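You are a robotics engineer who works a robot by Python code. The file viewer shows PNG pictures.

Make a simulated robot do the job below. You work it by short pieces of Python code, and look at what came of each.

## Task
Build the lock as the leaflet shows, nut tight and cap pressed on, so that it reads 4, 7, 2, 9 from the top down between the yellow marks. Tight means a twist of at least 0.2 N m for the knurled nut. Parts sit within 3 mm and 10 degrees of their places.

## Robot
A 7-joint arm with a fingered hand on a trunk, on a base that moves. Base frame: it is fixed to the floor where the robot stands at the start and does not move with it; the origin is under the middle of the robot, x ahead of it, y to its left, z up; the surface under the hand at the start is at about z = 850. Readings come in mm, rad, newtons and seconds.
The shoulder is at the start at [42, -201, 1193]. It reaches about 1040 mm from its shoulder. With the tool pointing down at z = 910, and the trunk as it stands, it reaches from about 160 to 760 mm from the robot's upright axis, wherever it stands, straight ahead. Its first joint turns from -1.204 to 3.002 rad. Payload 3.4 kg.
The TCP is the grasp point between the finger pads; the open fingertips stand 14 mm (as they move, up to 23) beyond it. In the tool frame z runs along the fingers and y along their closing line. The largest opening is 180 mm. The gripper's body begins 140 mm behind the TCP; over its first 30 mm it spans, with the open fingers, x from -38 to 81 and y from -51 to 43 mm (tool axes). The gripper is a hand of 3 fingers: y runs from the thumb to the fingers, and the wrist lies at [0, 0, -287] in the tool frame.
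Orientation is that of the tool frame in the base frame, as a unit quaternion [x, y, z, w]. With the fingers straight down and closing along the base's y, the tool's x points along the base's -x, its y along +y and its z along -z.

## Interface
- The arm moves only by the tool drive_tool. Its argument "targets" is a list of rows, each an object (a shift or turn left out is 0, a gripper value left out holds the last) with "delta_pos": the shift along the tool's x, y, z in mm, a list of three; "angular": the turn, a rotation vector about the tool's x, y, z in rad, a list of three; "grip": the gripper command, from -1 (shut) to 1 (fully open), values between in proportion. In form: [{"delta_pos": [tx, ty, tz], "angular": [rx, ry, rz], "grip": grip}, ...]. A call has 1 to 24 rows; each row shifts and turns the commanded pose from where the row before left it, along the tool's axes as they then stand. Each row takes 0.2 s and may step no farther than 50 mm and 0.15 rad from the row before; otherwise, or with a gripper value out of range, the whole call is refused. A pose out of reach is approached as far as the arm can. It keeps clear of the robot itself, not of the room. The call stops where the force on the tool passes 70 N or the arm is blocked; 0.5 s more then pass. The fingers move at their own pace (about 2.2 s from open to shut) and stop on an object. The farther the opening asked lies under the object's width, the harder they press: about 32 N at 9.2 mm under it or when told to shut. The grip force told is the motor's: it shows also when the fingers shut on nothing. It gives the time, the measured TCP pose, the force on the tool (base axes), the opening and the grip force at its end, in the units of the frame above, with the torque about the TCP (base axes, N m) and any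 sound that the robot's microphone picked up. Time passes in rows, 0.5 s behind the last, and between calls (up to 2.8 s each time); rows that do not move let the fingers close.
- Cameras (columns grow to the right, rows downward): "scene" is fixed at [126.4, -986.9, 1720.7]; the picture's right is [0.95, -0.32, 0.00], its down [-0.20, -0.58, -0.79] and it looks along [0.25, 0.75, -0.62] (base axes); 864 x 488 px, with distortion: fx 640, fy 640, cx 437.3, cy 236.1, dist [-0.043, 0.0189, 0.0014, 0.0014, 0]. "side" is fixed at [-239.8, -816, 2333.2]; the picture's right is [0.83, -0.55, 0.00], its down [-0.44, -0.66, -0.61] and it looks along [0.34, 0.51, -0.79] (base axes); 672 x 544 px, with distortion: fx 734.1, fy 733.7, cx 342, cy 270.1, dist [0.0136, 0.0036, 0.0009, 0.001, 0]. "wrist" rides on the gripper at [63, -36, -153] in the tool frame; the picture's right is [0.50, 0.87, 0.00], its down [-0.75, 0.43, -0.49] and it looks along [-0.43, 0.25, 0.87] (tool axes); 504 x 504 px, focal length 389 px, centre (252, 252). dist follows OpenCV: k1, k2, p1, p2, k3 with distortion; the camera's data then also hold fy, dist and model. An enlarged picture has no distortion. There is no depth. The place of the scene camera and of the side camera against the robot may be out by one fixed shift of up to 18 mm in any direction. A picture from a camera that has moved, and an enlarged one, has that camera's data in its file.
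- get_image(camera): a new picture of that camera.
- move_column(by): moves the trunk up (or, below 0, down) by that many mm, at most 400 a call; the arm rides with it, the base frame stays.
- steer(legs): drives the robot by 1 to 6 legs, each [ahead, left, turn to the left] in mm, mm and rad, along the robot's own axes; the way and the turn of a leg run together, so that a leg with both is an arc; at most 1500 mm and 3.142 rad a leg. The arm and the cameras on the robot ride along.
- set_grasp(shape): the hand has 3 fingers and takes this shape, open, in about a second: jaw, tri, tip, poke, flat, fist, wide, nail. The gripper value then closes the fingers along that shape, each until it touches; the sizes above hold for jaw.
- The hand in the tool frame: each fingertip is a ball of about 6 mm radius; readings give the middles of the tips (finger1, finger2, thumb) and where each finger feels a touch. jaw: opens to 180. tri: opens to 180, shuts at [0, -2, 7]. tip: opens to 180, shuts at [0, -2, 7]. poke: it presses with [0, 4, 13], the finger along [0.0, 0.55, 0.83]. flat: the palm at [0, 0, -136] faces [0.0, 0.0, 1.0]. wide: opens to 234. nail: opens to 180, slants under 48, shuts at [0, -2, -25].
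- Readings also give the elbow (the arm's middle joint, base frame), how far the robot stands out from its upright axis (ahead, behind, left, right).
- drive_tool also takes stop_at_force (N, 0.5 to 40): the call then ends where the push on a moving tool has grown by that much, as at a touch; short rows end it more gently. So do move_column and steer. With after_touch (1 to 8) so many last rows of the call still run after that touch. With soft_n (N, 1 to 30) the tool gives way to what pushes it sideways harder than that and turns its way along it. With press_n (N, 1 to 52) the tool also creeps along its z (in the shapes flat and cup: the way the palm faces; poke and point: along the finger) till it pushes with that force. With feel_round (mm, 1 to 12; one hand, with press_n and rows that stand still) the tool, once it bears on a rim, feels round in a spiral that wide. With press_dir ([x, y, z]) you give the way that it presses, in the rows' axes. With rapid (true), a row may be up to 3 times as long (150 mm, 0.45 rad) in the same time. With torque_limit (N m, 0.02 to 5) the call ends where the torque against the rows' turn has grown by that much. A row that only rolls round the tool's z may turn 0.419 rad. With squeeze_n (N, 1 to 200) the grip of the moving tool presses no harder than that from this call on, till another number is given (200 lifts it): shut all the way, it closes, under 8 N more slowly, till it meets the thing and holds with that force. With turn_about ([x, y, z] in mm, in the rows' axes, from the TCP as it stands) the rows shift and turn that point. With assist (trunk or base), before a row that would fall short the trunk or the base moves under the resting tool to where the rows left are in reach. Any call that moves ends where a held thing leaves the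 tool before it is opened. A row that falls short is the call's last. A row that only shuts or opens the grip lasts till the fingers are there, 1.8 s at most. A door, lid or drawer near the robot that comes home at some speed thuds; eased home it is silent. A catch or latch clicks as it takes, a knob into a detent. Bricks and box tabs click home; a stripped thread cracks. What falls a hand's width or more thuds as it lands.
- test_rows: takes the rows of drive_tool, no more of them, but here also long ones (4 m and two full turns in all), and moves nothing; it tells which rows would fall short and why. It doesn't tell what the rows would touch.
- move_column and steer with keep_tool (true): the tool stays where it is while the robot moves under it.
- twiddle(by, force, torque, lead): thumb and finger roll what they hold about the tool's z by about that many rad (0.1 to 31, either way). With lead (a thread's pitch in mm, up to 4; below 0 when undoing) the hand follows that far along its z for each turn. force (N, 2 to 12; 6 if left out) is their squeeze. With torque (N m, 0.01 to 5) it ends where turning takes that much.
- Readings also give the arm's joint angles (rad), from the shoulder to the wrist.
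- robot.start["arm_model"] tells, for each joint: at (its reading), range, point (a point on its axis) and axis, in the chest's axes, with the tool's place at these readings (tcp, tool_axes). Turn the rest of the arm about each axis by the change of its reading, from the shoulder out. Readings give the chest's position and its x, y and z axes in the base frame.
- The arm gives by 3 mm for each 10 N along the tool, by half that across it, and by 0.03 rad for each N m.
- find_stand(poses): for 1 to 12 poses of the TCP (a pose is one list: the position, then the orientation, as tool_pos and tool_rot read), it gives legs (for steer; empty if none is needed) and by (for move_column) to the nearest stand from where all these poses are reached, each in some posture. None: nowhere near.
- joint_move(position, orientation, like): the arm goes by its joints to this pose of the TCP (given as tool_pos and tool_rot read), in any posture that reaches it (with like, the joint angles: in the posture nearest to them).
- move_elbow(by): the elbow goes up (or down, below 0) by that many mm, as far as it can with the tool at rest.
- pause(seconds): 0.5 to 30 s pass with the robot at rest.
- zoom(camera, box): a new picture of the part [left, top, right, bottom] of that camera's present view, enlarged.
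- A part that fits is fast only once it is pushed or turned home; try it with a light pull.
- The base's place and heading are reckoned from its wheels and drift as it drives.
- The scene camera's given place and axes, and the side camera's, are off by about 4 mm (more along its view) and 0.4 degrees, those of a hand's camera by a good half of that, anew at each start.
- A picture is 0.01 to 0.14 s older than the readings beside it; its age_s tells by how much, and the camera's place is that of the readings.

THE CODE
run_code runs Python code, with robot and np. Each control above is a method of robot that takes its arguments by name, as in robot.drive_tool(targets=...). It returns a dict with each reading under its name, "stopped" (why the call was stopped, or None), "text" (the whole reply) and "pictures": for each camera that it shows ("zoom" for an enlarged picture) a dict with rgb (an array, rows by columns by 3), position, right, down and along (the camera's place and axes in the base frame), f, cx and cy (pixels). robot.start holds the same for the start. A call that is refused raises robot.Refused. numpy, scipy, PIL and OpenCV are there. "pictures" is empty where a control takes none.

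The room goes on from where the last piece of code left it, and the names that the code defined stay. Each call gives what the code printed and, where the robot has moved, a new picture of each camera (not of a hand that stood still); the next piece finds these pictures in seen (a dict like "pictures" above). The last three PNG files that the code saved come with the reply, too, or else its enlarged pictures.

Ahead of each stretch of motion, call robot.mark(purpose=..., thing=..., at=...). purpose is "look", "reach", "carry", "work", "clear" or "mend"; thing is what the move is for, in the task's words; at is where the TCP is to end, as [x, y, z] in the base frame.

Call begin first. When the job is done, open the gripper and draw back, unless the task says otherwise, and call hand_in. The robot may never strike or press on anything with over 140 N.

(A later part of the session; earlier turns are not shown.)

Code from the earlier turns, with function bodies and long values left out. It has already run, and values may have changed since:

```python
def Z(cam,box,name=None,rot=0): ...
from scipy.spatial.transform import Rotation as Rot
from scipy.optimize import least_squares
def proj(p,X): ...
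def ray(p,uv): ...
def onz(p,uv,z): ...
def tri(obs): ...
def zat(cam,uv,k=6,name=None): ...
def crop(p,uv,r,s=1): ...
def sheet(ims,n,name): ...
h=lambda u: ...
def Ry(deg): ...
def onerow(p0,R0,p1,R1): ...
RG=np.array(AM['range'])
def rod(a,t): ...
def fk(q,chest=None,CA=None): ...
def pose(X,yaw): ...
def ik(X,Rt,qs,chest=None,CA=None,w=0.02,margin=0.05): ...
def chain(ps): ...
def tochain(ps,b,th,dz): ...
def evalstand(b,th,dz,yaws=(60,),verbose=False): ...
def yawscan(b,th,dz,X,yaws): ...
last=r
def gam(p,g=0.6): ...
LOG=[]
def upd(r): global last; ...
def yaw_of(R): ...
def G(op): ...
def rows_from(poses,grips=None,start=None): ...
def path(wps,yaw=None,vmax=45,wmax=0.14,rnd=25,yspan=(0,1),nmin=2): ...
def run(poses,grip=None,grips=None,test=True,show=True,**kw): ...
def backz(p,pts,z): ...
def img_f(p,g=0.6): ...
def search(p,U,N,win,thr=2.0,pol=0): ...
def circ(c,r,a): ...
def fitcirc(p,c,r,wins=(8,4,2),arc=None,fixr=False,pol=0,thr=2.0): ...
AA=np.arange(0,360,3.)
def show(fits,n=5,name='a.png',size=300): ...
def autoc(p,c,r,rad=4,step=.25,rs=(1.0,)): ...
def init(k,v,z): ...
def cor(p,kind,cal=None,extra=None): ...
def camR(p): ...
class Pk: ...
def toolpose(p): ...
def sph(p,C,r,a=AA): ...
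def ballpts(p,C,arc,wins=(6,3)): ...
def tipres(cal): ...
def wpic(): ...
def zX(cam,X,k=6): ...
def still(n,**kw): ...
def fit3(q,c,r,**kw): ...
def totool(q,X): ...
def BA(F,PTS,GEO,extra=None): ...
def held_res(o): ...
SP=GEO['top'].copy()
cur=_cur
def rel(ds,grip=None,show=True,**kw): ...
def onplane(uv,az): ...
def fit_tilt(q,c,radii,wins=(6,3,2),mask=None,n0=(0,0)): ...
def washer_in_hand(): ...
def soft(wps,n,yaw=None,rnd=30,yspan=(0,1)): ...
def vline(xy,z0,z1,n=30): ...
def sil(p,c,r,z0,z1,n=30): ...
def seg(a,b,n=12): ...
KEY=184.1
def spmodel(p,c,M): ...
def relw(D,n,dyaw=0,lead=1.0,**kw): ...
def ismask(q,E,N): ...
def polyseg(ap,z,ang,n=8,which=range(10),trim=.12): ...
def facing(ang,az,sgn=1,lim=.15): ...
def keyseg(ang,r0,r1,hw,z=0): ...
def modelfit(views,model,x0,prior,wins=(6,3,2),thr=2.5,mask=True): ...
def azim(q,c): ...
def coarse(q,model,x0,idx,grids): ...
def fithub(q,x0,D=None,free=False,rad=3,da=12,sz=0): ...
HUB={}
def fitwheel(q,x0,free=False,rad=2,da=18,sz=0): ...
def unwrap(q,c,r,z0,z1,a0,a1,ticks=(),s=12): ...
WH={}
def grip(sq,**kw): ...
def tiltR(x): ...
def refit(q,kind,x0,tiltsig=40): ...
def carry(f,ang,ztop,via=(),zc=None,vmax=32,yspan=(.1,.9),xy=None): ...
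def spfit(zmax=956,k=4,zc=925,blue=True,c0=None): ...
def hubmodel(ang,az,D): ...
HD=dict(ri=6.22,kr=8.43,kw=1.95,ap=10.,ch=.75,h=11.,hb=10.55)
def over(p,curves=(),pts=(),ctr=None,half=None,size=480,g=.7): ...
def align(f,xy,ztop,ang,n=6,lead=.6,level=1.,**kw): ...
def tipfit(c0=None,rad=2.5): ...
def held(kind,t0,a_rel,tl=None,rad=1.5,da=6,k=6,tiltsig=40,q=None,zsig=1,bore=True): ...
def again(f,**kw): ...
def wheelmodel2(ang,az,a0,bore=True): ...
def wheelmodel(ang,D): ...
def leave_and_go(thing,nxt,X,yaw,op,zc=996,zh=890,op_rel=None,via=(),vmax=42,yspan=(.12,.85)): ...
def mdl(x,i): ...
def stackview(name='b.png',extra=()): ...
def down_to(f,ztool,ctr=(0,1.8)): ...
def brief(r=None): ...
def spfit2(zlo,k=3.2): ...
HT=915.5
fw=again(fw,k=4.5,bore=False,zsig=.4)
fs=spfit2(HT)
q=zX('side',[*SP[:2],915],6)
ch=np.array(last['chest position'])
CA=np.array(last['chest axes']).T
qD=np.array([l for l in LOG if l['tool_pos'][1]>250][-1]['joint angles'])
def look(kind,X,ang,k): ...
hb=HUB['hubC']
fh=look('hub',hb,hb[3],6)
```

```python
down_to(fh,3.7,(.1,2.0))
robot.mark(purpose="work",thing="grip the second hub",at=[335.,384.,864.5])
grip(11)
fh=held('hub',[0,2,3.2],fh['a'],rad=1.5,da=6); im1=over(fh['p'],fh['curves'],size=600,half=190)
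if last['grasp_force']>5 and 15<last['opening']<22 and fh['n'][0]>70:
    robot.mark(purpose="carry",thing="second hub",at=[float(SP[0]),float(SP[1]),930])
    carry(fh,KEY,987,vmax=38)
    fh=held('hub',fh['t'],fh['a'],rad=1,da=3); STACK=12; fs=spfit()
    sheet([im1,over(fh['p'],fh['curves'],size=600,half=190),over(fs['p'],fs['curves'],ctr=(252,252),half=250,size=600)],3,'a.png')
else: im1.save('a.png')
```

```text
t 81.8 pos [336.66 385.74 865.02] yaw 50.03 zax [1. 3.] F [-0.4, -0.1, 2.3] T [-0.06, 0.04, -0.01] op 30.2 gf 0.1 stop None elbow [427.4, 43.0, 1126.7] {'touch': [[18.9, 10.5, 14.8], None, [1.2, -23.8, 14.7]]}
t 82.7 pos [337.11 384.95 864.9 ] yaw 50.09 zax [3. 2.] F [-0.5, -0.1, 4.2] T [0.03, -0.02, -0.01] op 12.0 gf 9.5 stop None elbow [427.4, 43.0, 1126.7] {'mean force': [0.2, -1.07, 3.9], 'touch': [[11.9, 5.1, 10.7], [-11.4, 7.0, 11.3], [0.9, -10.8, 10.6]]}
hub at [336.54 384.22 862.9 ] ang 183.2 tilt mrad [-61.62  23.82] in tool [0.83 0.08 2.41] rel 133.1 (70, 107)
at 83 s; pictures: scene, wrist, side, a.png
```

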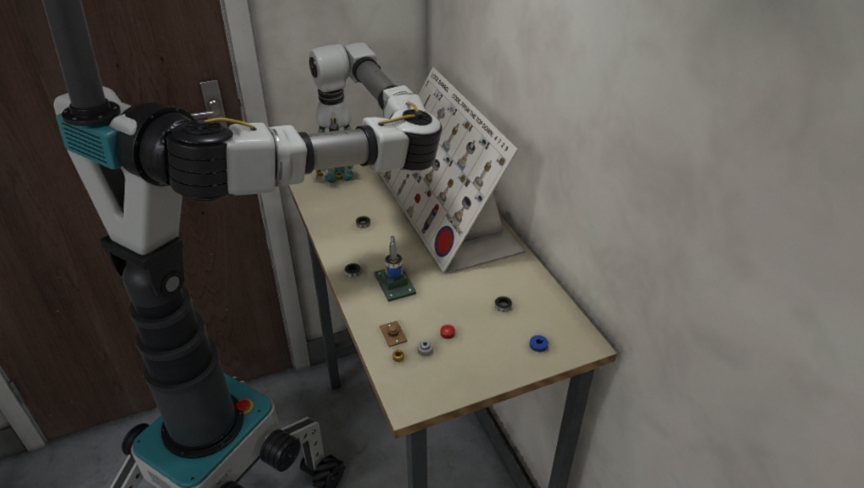

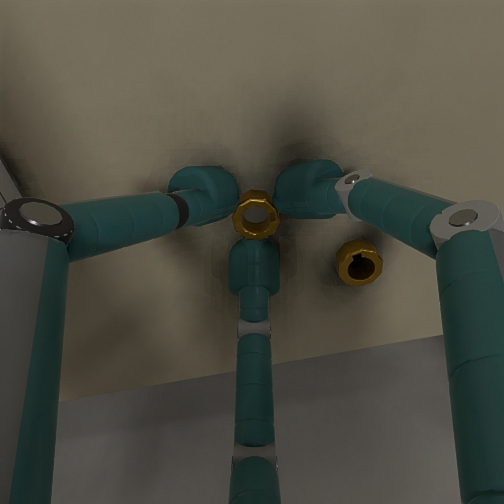

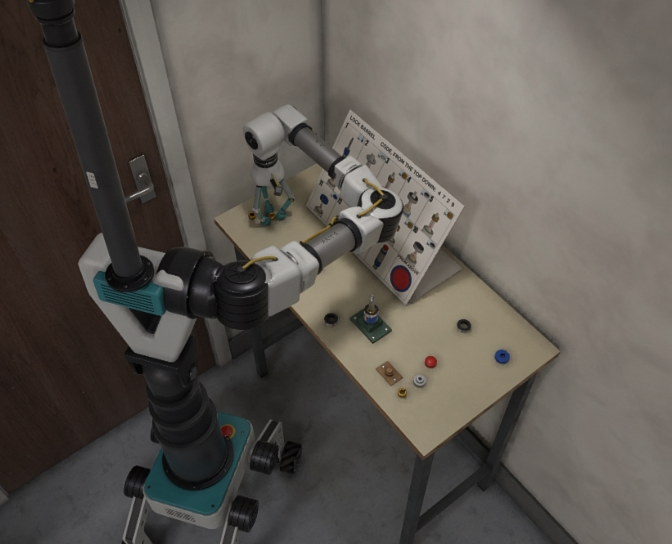

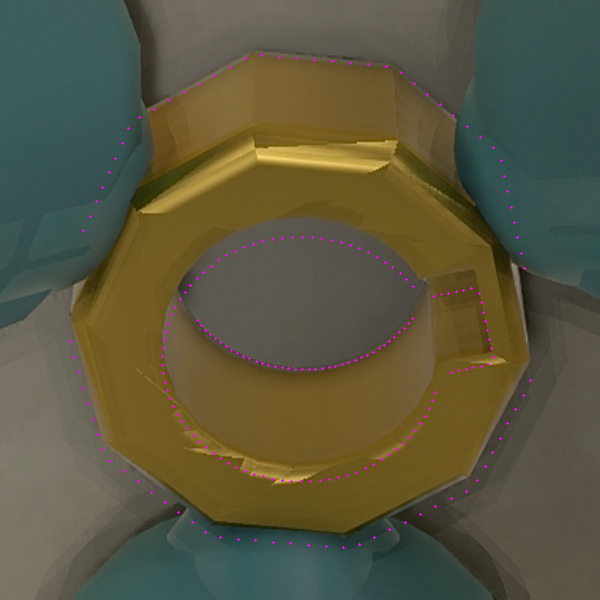

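```python
print(last['fingertips'])
robot.mark(purpose="carry",thing="second hub",at=[float(SP[0]),float(SP[1]),930])
rel([(0,0,-1),(0,0,-2),(0,0,-3)]); print(last['fingertips'])
fh=held('hub',[0.3,1.2,3.2],131,rad=2,da=6); over(fh['p'],fh['curves'],size=700,half=190).save('a.png')
```

```text
[[13.2, 8.3, 8.0], [-12.8, 7.3, 8.0], [0.2, -14.1, 9.0]]
t 83.7 pos [336.52 385.35 869.43] yaw 49.99 zax [1. 2.] F [-0.2, -0.4, 0.9] T [-0.05, -0.02, 0.01] op 16.8 gf 11.0 stop None elbow [423.7, 45.7, 1125.4] {'touch': [[9.1, 5.5, 7.2], [-9.0, 5.5, 7.5], [-0.3, -8.6, 7.0]]}
[[11.9, 6.8, 7.2], [-12.7, 6.6, 6.7], [0.7, -13.0, 6.4]]
hub at [335.8  385.23 865.45] ang 179.6 tilt mrad [-43.55 -21.04] in tool [0.26 1.28 3.7 ] rel 129.7 (131, 171)
at 84 s; pictures: scene, wrist, side, a.png
```

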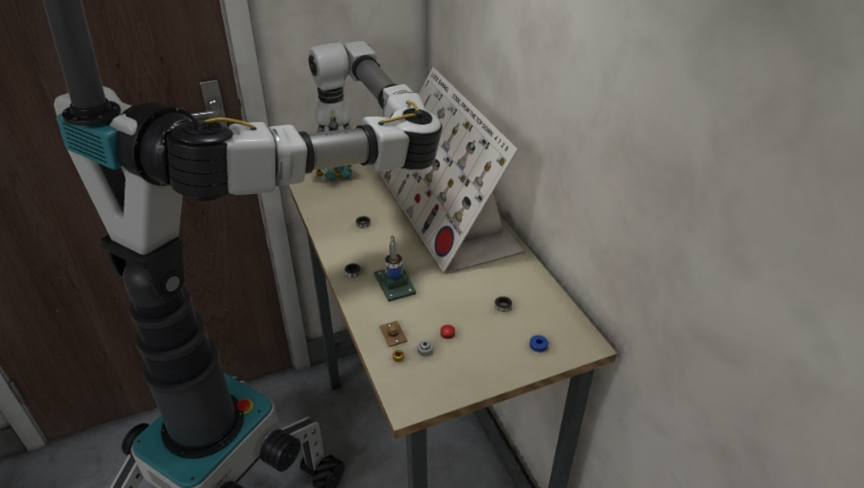

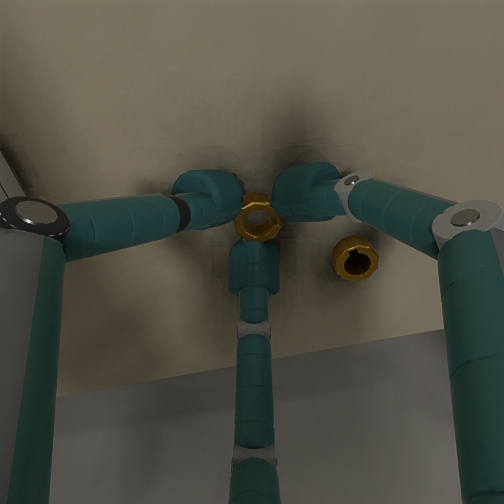

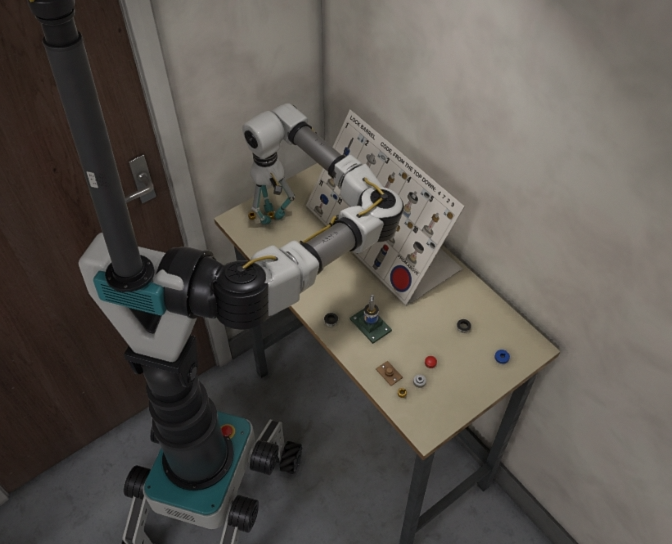

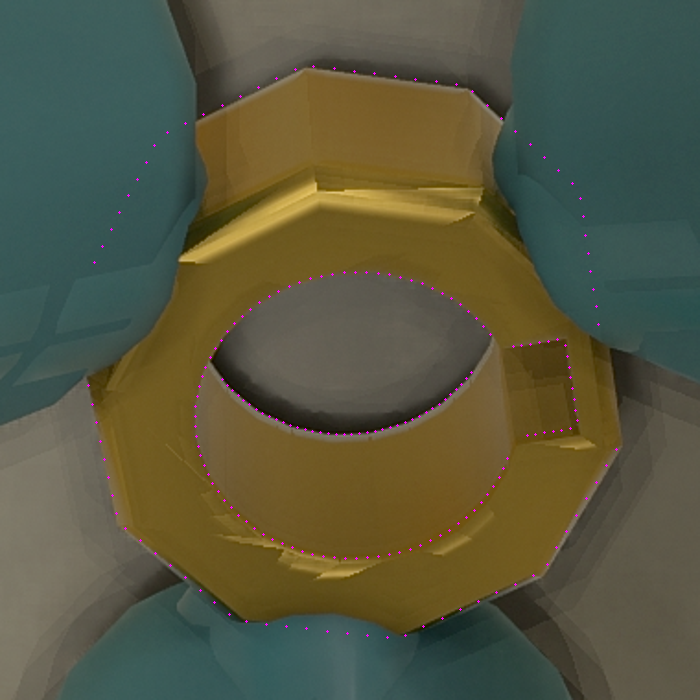

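```python
HD['h']=10.8
def carry(f,ang,ztop,via=(),zc=None,vmax=38,yspan=(.1,.9),xy=None,yaw=None,lift=35):
    """take the held part over the spindle, upright, its top at ztop and its angle at ang"""
    p,R=cur(); xy=SP[:2] if xy is None else xy
    if yaw is None: yaw=ang-f['a']; yaw=(yaw+75)%360-75
    n_=Ry(yaw).apply(f['tl']); Rc=np.cross(n_,[0,0,1.]); Rf=Rot.from_rotvec(Rc)*Ry(yaw)
    tg=np.r_[xy,ztop]-Rf.apply(f['t']); zc=zc or tg[2]+8
    d=tg[:2]-p[:2]; L=np.linalg.norm(d); d/=L
    wps=[[p[0],p[1],p[2]+lift]]+list(via)+[[*(tg[:2]-d*min(75,L*.8)),zc],[*tg[:2],zc],tg]
    P=path(wps,yaw,vmax=vmax,rnd=30,yspan=yspan,wmax=.135); n=len(P)
    return run([(X,Rot.from_rotvec(Rc*(i+1)/n)*R_) for i,(X,R_) in enumerate(P)])
def spfit(k=4,zc=930):
    """the spindle's axis from the shaft and the blue base, seen past a part held over the tip"""
    q=zX('wrist',[*SP[:2],zc],k); az=azim(q,SP)
    def model(x,i):
        c=x[:3]; return sil(q,c,6,c[2]+ZTOP+2-SP[2],c[2]-17,25)+[circ(c+[0,0,-69.5],17,az+np.arange(-60,61,4.)),circ(c+[0,0,-89.4],17,az+np.arange(-70,71,4.))]
    g=np.arange(-3,3.01,.15); x=coarse(q,model,np.r_[SP,0],(0,1,3),(g,g,[0]))
    x,sd,n=modelfit([q],model,x,[3,3,.5,0],wins=(4,3,2),thr=1.8); print('spindle',x[:3],sd[:3],n)
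    return dict(x=x[:3],p=q,curves=model(x,0))
ZTOP=915.7
carry(fh,KEY,987)
fh=held('hub',fh['t'],fh['a'],tl=fh['tl'],rad=1,da=3,tiltsig=20); fs=spfit()
sheet([over(fh['p'],fh['curves'],size=700,half=190),over(fs['p'],fs['curves'],ctr=(252,252),half=250,size=700)],2,'a.png')
```

```text
t 87.2 pos [361.7  -49.18 989.23] yaw 54.22 zax [-18.  43.] F [0.4, 1.4, 0.1] T [0.03, 0.01, 0.03] op 15.5 gf 11.1 stop None elbow [214.1, -376.0, 1217.6] {'touch': [[9.5, 7.2, 6.4], [-9.1, 7.4, 7.2], [0.1, -8.5, 6.4]]}
hub at [359.86 -49.75 986.41] ang 182.6 tilt mrad [7.39 0.01] in tool [0.7  1.47 2.7 ] rel 128.4 (132, 162)
spindle [360.04 -47.97 971.76] [0.04 0.12 0.48] (68, 110)
at 87 s; pictures: scene, wrist, side, a.png
```

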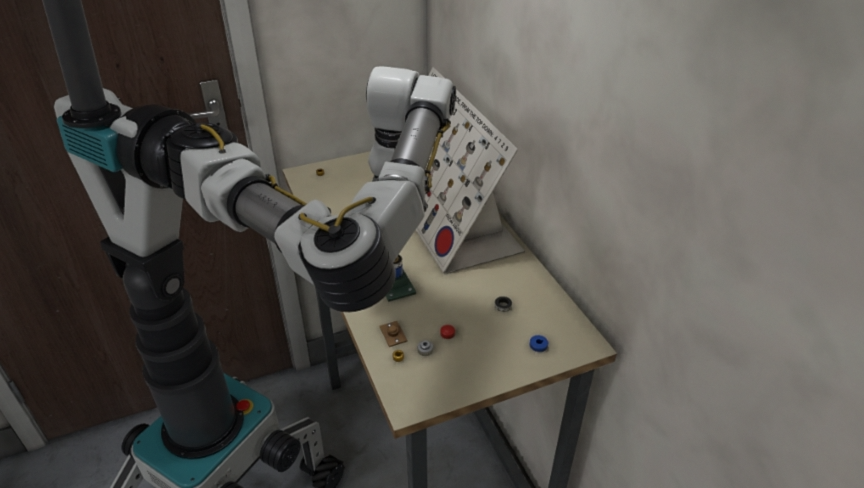

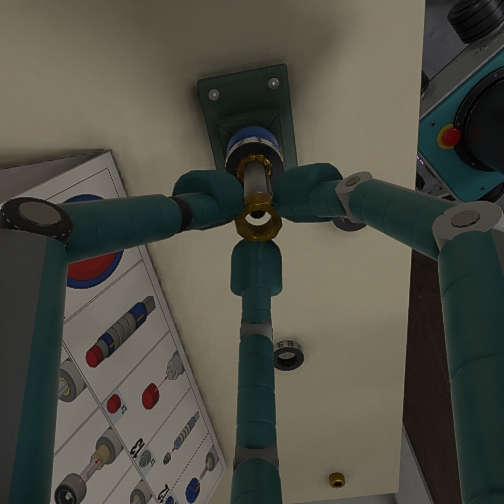

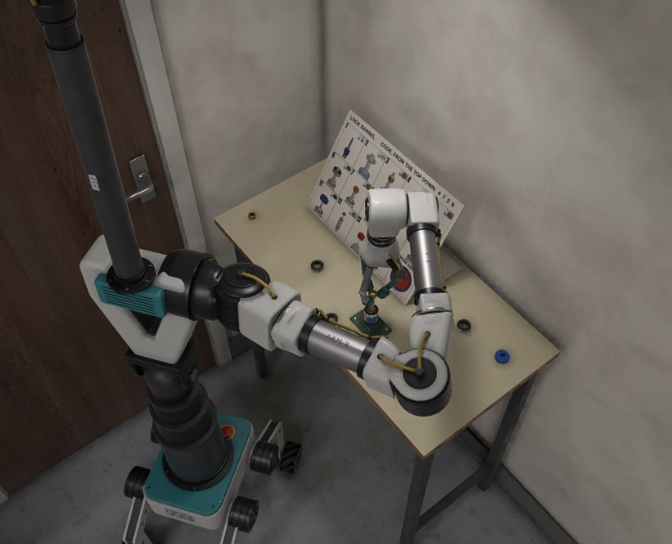

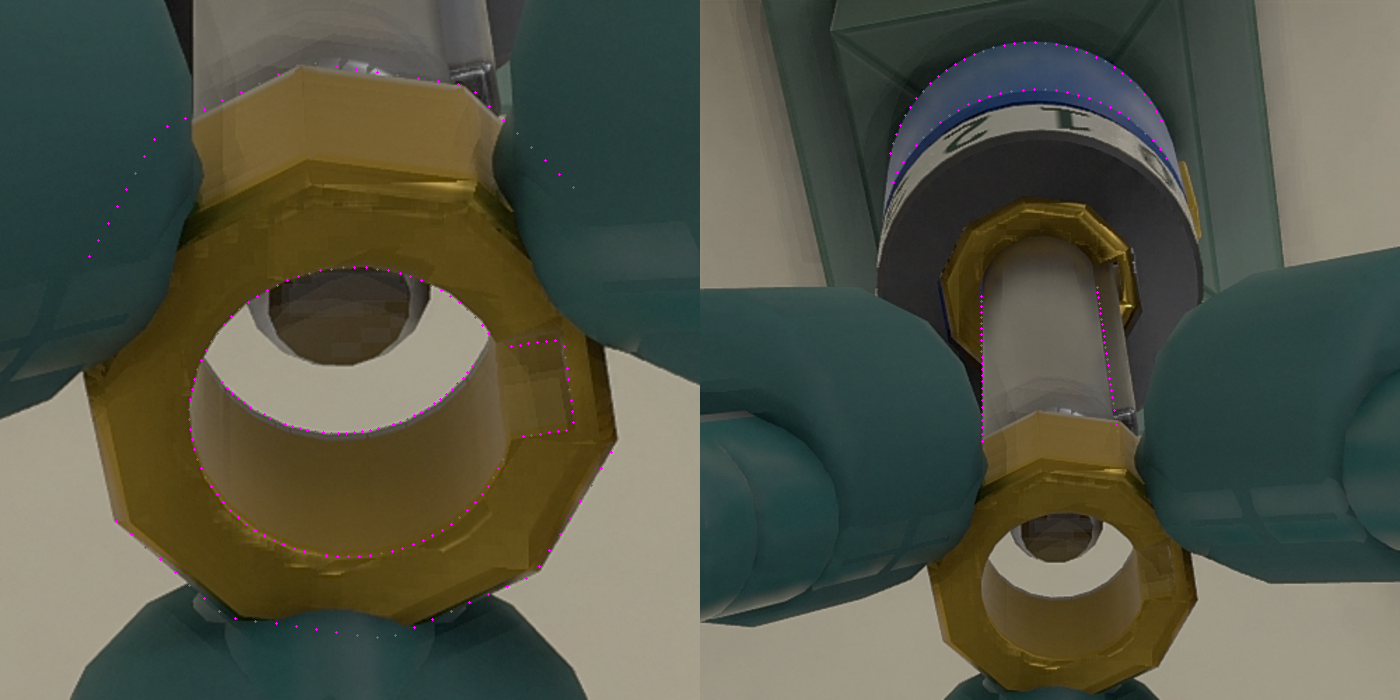

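```python
def hub_down(fh,fs,zseat,da=3):
    align(fh,fs['x'],969.3,KEY,n=6,lead=.5,stop_at_force=4)
    if last['stopped']: return fh,None
    fh=again(fh,bore=False,zsig=.25,da=da); ft=tipfit(); e=ft['x']-fh['x'][:3]; print('error',e)
    im=over(fh['p'],fh['curves']+ft['curves'],size=700,half=190)
    if np.hypot(e[0],e[1])>1.5 or abs(fh['x'][3]%360-KEY)>3: im.save('a.png'); return fh,ft
    align(fh,ft['x'],zseat-1.0+(ft['x'][2]-SP[2]),KEY,n=16,lead=.15,level=0,stop_at_force=4)
    fh=again(fh,bore=False,zsig=.4,da=da); q=zX('side',[*SP[:2],930],6)
    sheet([im,over(fh['p'],fh['curves'],size=700,half=230),over(q,[circ([*SP[:2],zseat],10,AA)],half=110,size=700)],3,'a.png'); return fh,ft
fh,ft=hub_down(fh,fs,926.2)
```

```text
shift [  0.18   1.79 -17.11] turn deg [-0.42 -0.01  1.5 ]
t 89.0 pos [359.55 -47.7  971.65] yaw 55.92 zax [-25.  34.] F [1.0, 0.2, -0.6] T [0.01, 0.01, 0.01] op 15.5 gf 10.7 stop None elbow [214.6, -375.3, 1217.3] {'touch': [[9.4, 7.3, 7.0], [-8.4, 6.7, 7.1], [-0.4, -8.5, 7.0]]}
hub at [358.56 -47.38 968.93] ang 186.0 tilt mrad [6.27 5.09] in tool [0.61 1.49 2.73] rel 130.1 (99, 124)
tip [359.98 -47.28 971.73] (138, 152)
error [1.42 0.1  2.8 ]
shift [  1.42   0.1  -43.71] turn deg [ 0.   0.  -1.9]
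t 92.8 pos [361.93 -45.72 931.41] yaw 54.21 zax [-24.  34.] F [-0.7, 1.5, 1.4] T [-0.05, 0.0, 0.0] op 16.9 gf 11.5 stop stopped in row 16: the force on the tool changed by as much as was asked; the commanded pose now lies on the row's line, as far along as the tool got elbow [215.2, -376.4, 1218.2] {'touch': [[9.3, 6.9, 6.3], [-6.3, 6.0, 5.4], [1.1, -9.4, 7.3]]}
hub at [360.45 -45.68 929.03] ang 188.4 tilt mrad [3.73 5.98] in tool [-0.08  1.22  2.65] rel 134.1 (31, 53)
at 93 s; pictures: scene, wrist, side
```

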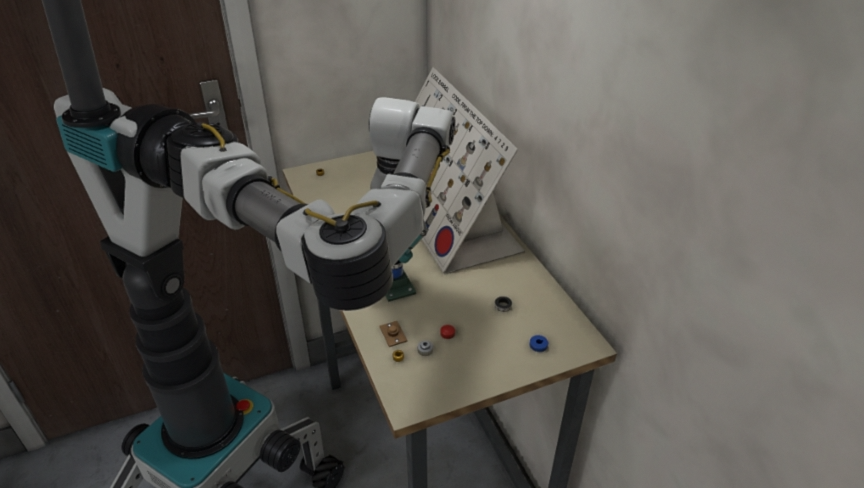

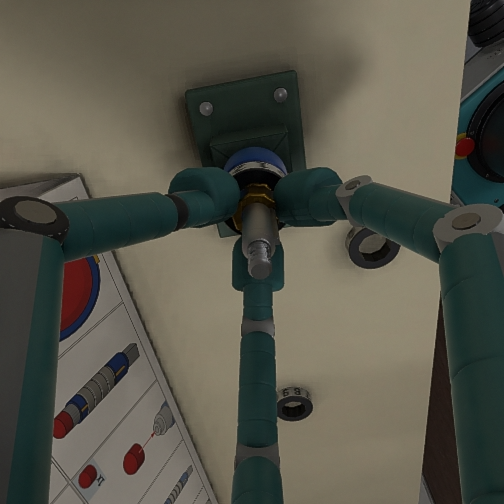

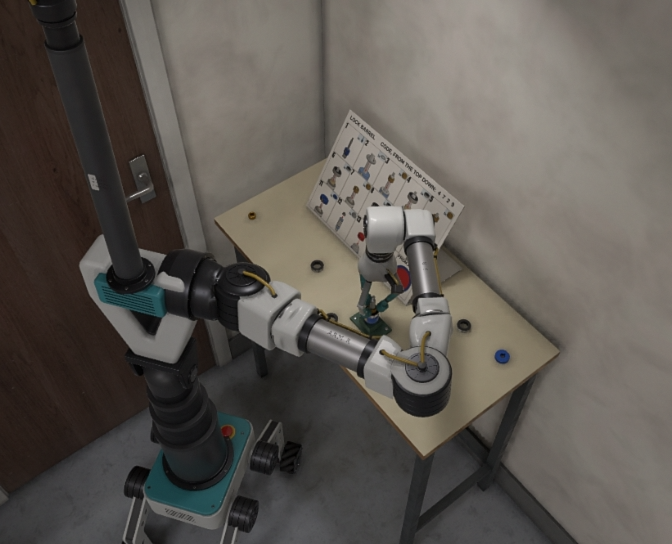

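```python
q=zX('wrist',[*SP[:2],924],5); q2=zX('side',[*SP[:2],925],6)
sheet([over(q,[],ctr=(252,252),half=240,size=850),over(q2,[circ([*SP[:2],926.2],10,AA)],half=90,size=850)],2,'d.png')
print(last['fingertips'])
```

```text
[[10.7, 9.0, 6.2], [-8.2, 6.9, 6.7], [-0.3, -13.9, 6.6]]
at 93 s; pictures: d.png
```

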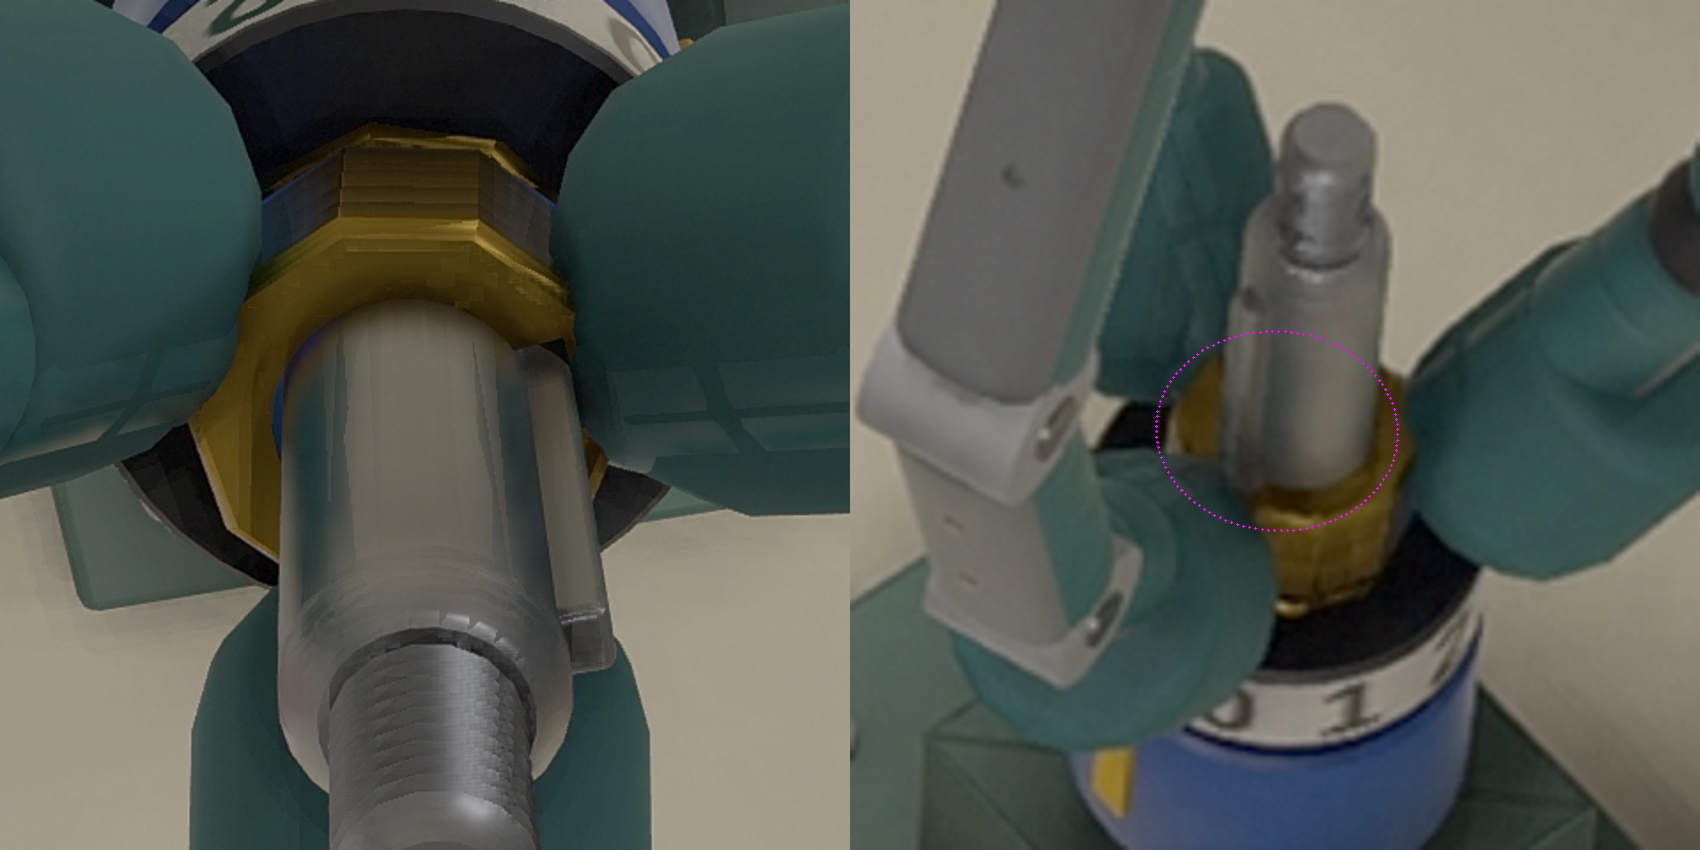

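```python
def cp(u,size=850,half=240,ctr=(252,252)): s=size/(2*half); return ((u[0]+.5)/s-.5+int(ctr[0]-half),(u[1]+.5)/s-.5+int(ctr[1]-half))
def flatang(q,a,b,z):
    A_,B_=backz(q,np.array([a,b]),z); d=B_-A_; return np.degrees(np.arctan2(d[1],d[0]))+90,np.linalg.norm(d),(A_+B_)/2
for a,b,z in [((338,216),(478,222),927.5),((343,147),(480,150),918),((375,122),(497,142),915)]:
    an,L,m=flatang(q,cp(a),cp(b),z); print((an-KEY+18)%36-18,L,m)
```

```text
5.015353697407392 6.515634233531274 [359.28 -59.16 927.5 ]
6.346542476138637 6.698508589498055 [358.8  -58.83 918.  ]
-2.1050484031847816 6.171292204727067 [357.51 -58.37 915.  ]
at 93 s; pictures: none, as the robot has not moved
```

```python
relw([-.4,-.4,-1.6],3,dyaw=-5,lead=.67,stop_at_force=5)
q=zX('wrist',[*SP[:2],924],5); q2=zX('side',[*SP[:2],925],6)
sheet([over(q,[],ctr=(252,252),half=240,size=850),over(q2,[circ([*SP[:2],926.2],10,AA)],half=90,size=850)],2,'d.png')
print(last['fingertips'])
```

```text
t 93.8 pos [362.4  -45.56 930.96] yaw 49.01 zax [-18.  44.] F [-0.9, 2.0, 4.4] T [-0.02, 0.02, -0.07] op 17.1 gf 10.7 stop None elbow [209.4, -376.2, 1220.0] {'touch': [[10.2, 6.3, 5.6], [-6.3, 4.1, 5.9], [1.3, -11.6, 8.8]]}
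[[12.3, 7.6, 5.9], [-8.6, 5.7, 5.9], [-0.3, -13.9, 6.6]]
at 94 s; pictures: scene, wrist, side, d.png
```

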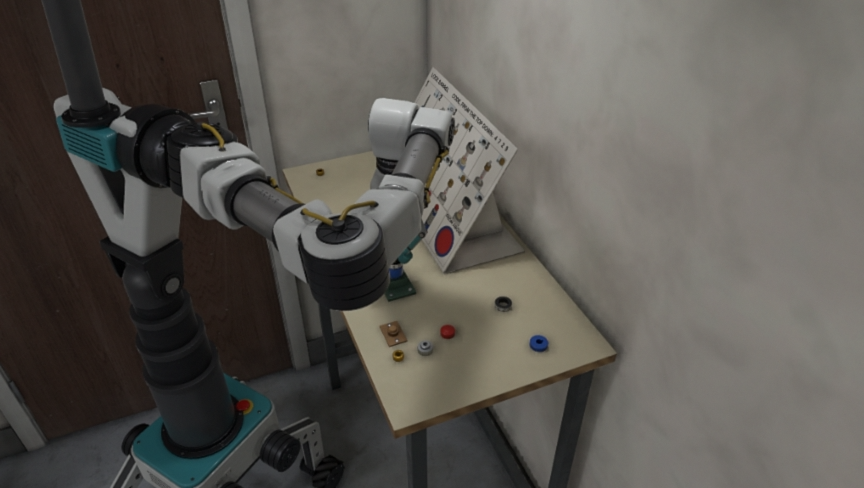

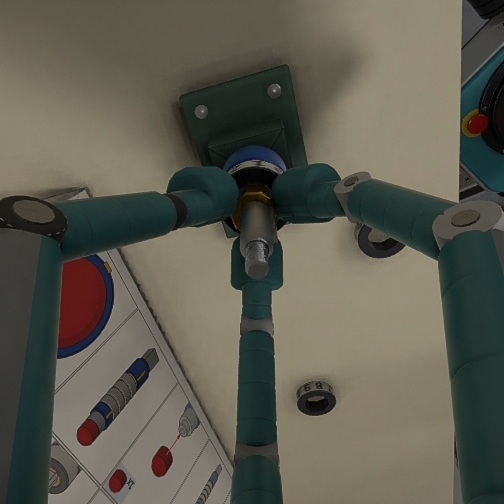

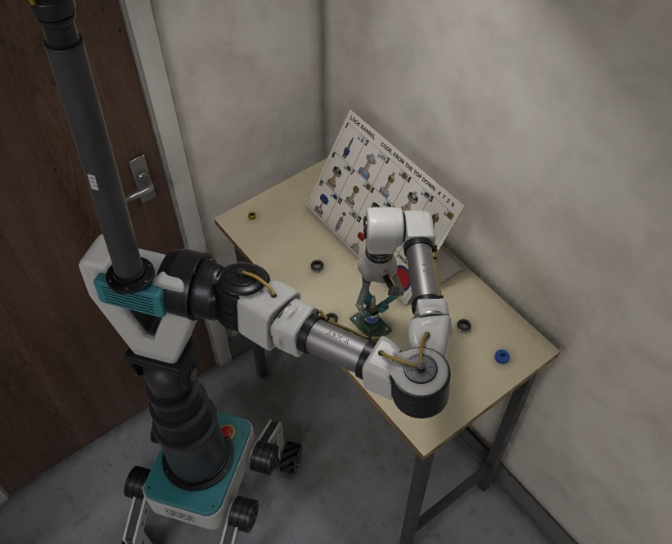

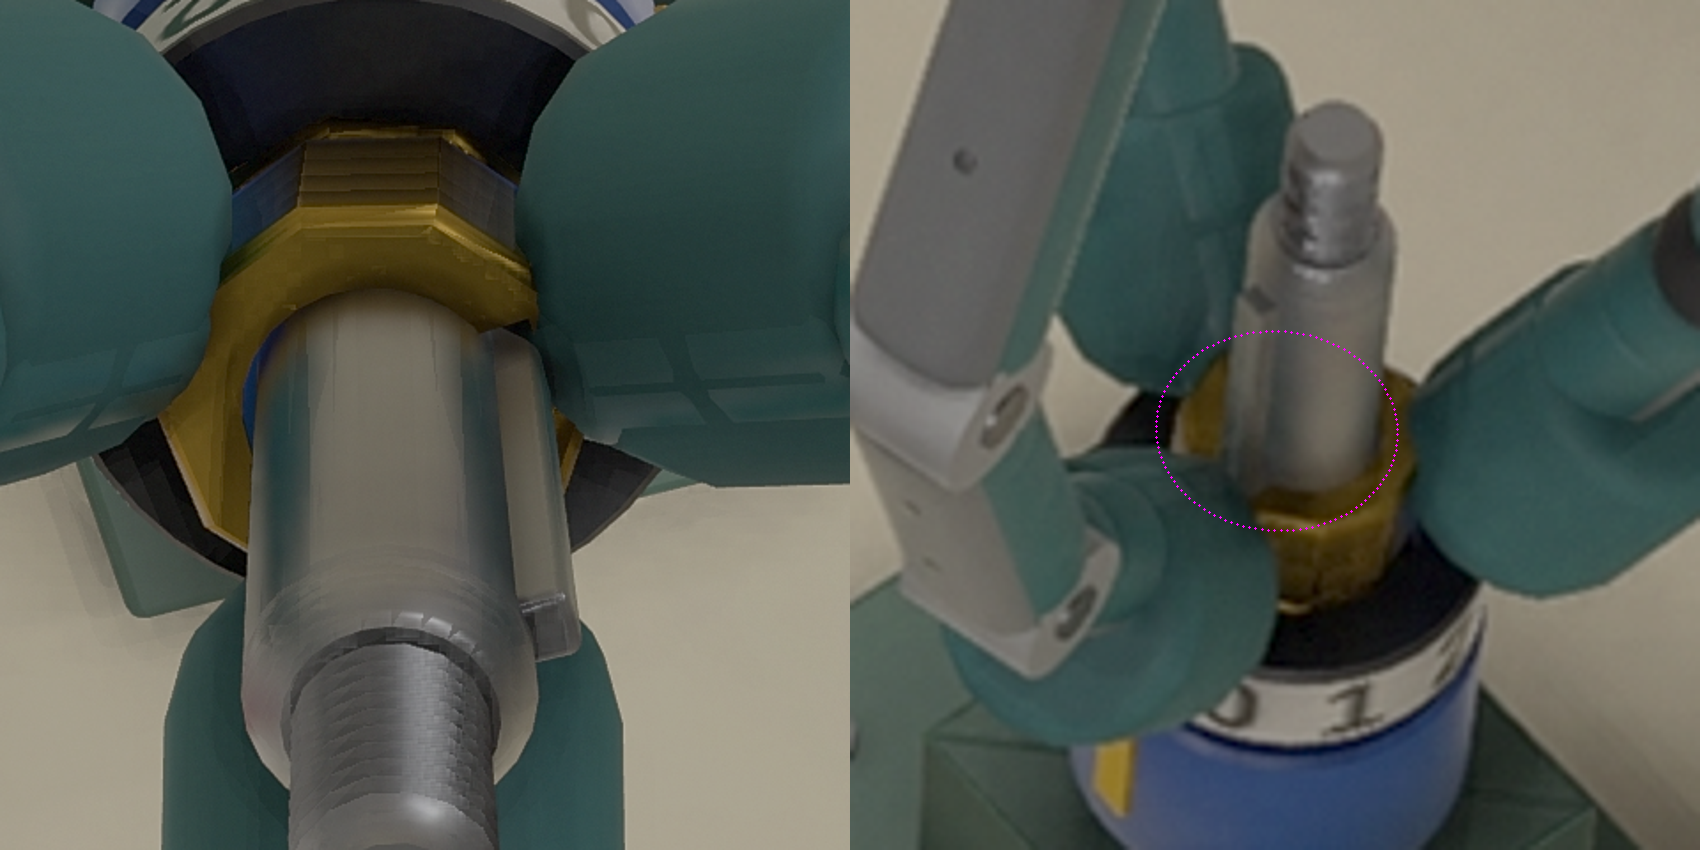

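```python
w_=WH['whA']
leave_and_go('second hub','wheel for the 2',w_,103,46,op_rel=40)
fw=look('wheel',w_,252.6,5)
qs,qd=stackview('e.png')
def stackfit(zt,kind='hub'):
    out=[]
    for cam in ('scene','side'):
        q=zX(cam,[*SP[:2],935],6)
        c,rr=autoc(q,SP,3,rad=2.5,step=.1,rs=(1,)); f=fitcirc(q,c,3,wins=(2,1.5),fixr=True,thr=1.)
        if kind=='hub': g=fithub(q,np.r_[SP[:2],zt,184],rad=1.5,da=8,sz=0)
        else: g=fitwheel(q,np.r_[SP[:2],zt,184],rad=1.5,da=8,sz=0)
        print(cam,'tip',f['c'],f['n'],kind,g['x'][:4],g['n']); out.append(over(q,g['curves']+[circ(f['c'],3,AA[::3])],half=140,size=650))
    return out
sheet([over(fw['p'],fw['curves'],size=650)]+stackfit(926.3),3,'f.png')
```

```text
t 98.8 pos [ 539.95 -177.07  890.76] yaw 102.68 zax [-0. -3.] F [1.0, -0.5, 0.0] T [-0.02, -0.01, 0.0] op 45.5 gf 0.0 stop None elbow [237.3, -366.0, 1208.4] {}
wheel at [ 542.24 -175.49  861.34] ang 252.5 tilt mrad [-0.36  0.14] in tool [-0.4  -3.54 28.77] rel 149.8 (182, 249)
scene tip [360.77 -46.79 971.7 ] 1 hub [358.83 -45.06 926.3  189.89] (12, 19)
side tip [359.68 -46.45 971.7 ] 103 hub [360.49 -47.27 926.3  196.97] (52, 87)
at 99 s; pictures: scene, wrist, side, e.png, f.png
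```

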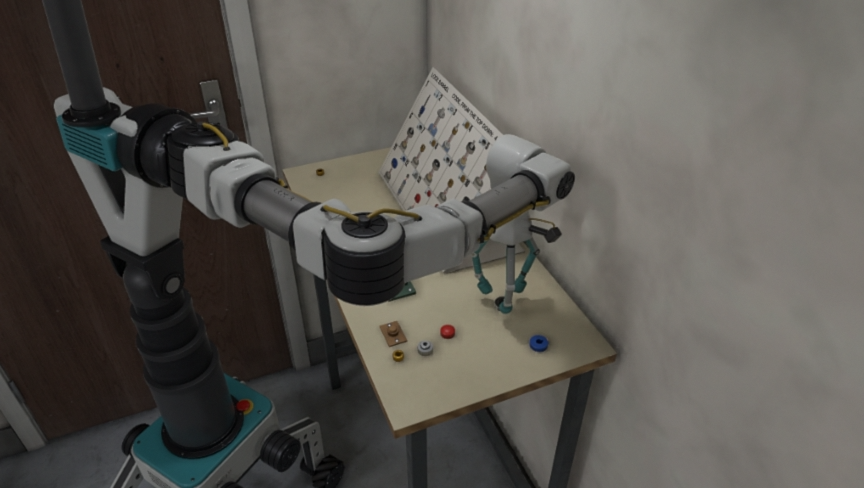

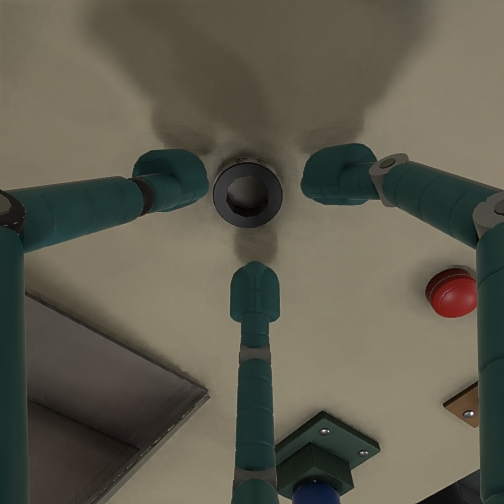

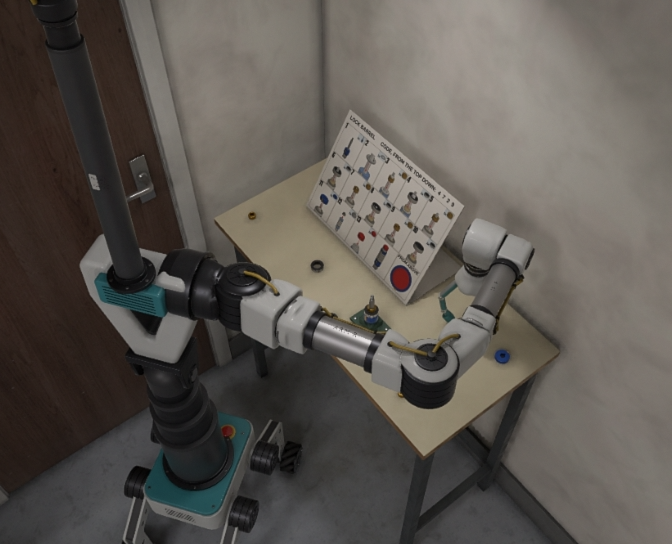

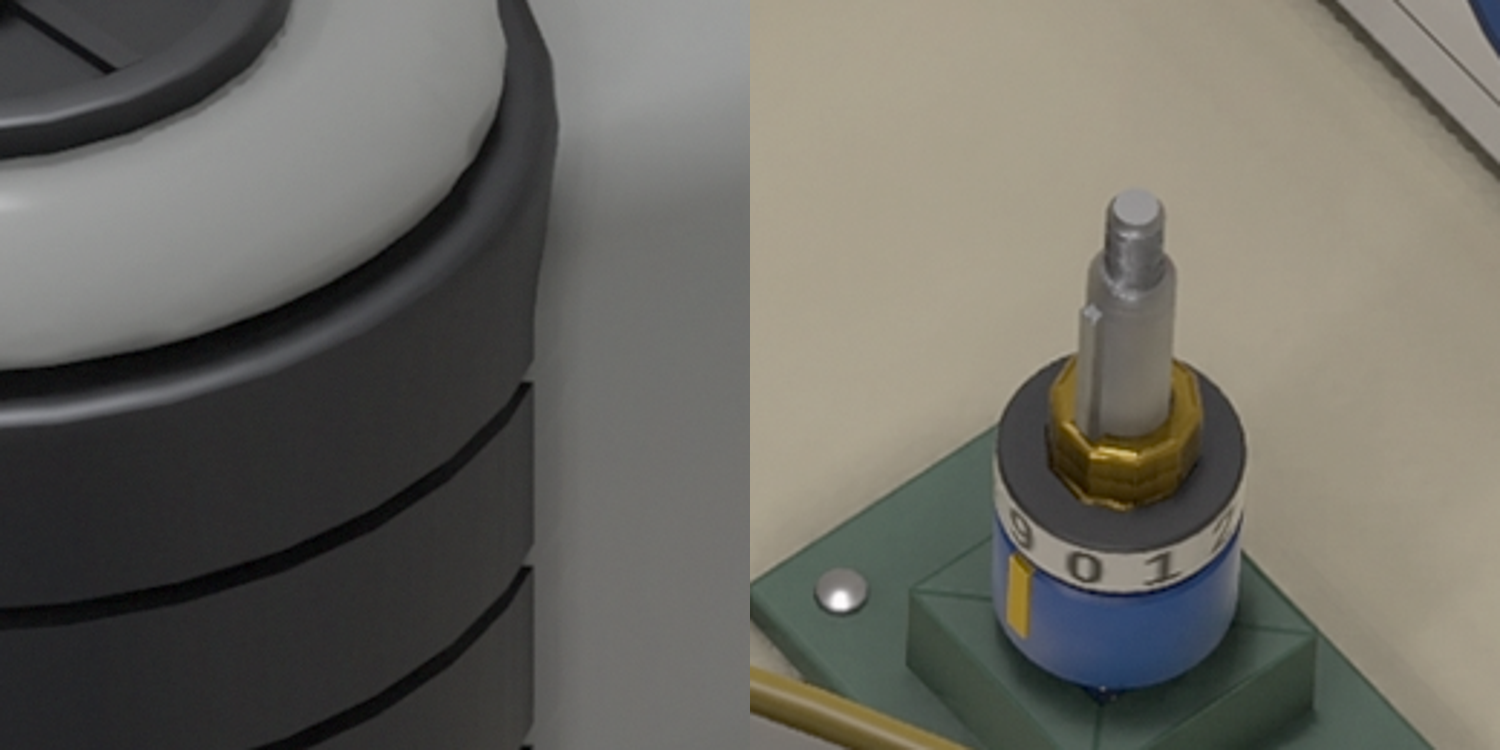

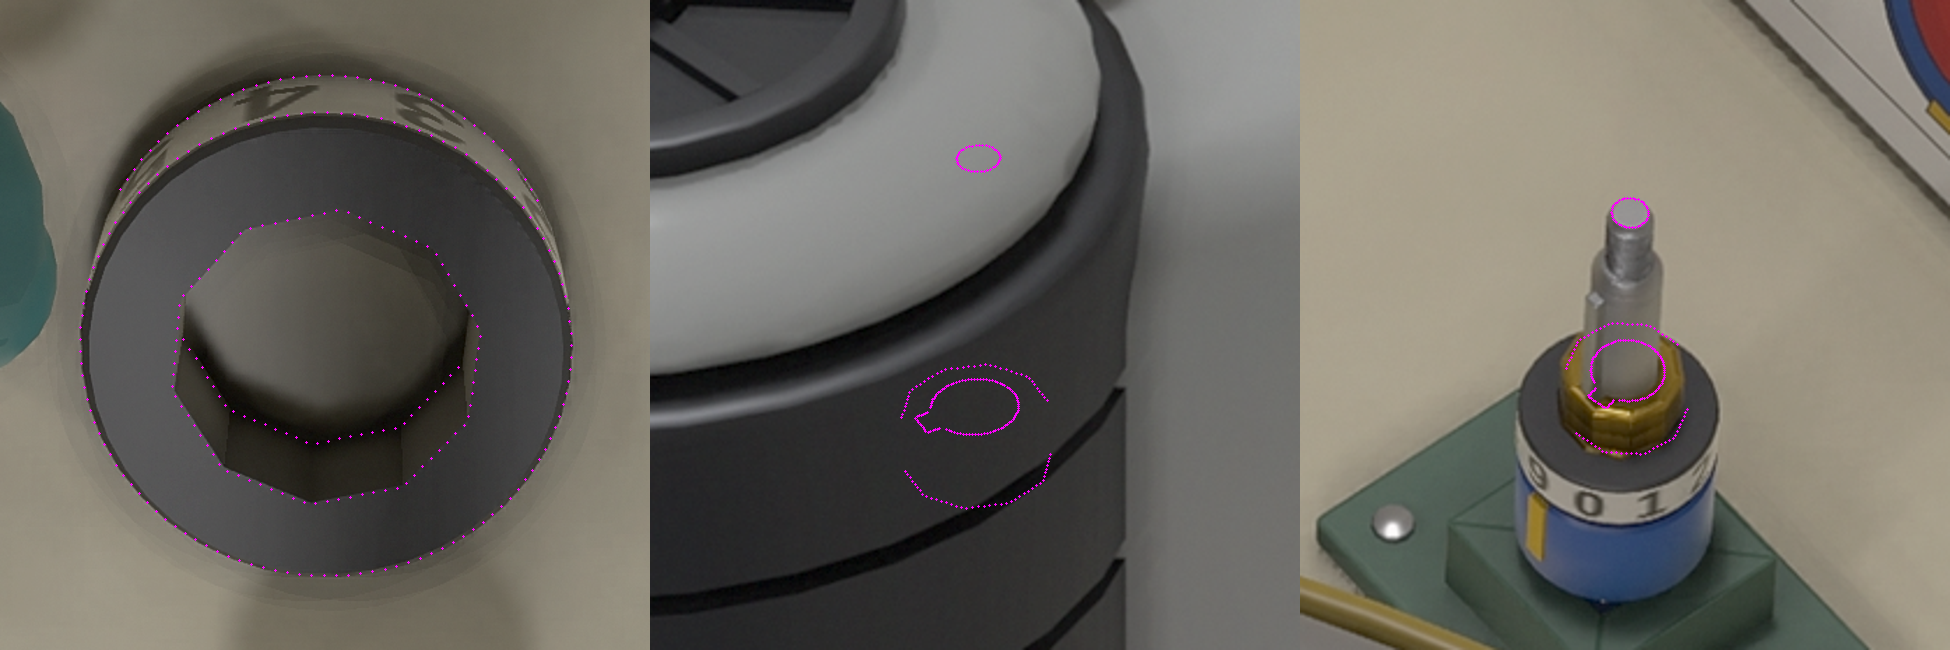

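```python
down_to(fw,4.4,(.3,1.5))
robot.mark(purpose="work",thing="grip the wheel for the 2",at=[542.5,-176.,865.])
grip(12)
fw=held('wheel',[.5,1.5,3.6],fw['a'],rad=2,da=6,k=4.5); im1=over(fw['p'],fw['curves'],size=600)
if last['grasp_force']>8 and 26<last['opening']<34 and fw['n'][0]>140:
    robot.mark(purpose="carry",thing="wheel for the 2",at=[float(SP[0]),float(SP[1]),930])
    carry(fw,184.2,986)
    fw=held('wheel',fw['t'],fw['a'],tl=fw['tl'],rad=1.5,da=3,tiltsig=20,k=4.5); ft=tipfit()
    qh2=zX('wrist',[*SP[:2],922],6)
    sheet([im1,over(fw['p'],fw['curves']+ft['curves'],size=600),over(qh2,[],ctr=(252,252),half=200,size=600)],3,'g.png')
else: im1.save('g.png')
```

```text
t 100.5 pos [ 546.44 -175.81  864.73] yaw 103.25 zax [1. 4.] F [0.6, 0.1, -0.8] T [0.02, -0.02, -0.03] op 45.5 gf 0.1 stop None elbow [242.7, -363.2, 1208.5] {}
t 101.8 pos [ 546.24 -175.79  864.54] yaw 103.24 zax [1. 4.] F [0.2, 0.5, 0.0] T [0.0, 0.02, 0.01] op 30.1 gf 11.7 stop None elbow [242.7, -363.2, 1208.5] {'mean force': [-0.04, 0.11, 0.21], 'touch': [[15.1, 8.9, 6.9], [-14.3, 8.6, 7.1], [-0.9, -15.4, 5.7]]}
wheel at [ 544.77 -178.41  861.35] ang 254.2 tilt mrad [ -3.49 -18.45] in tool [1.7  1.23 2.73] rel 150.9 (163, 214)
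t 104.9 pos [360.48 -45.28 987.21] yaw 33.23 zax [ 1. 17.] F [-1.0, -0.8, 0.6] T [-0.01, 0.01, -0.02] op 30.7 gf 11.9 stop None elbow [224.2, -368.0, 1218.8] {'touch': [[15.3, 9.0, 5.5], [-16.6, 8.2, 6.4], [-0.5, -17.2, 6.5]]}
wheel at [358.81 -45.76 984.39] ang 182.5 tilt mrad [-1.84  8.76] in tool [0.94 1.03 2.74] rel 149.2 (187, 214)
tip [359.24 -46.74 971.62] (120, 136)
at 105 s; pictures: scene, wrist, side, g.png
```

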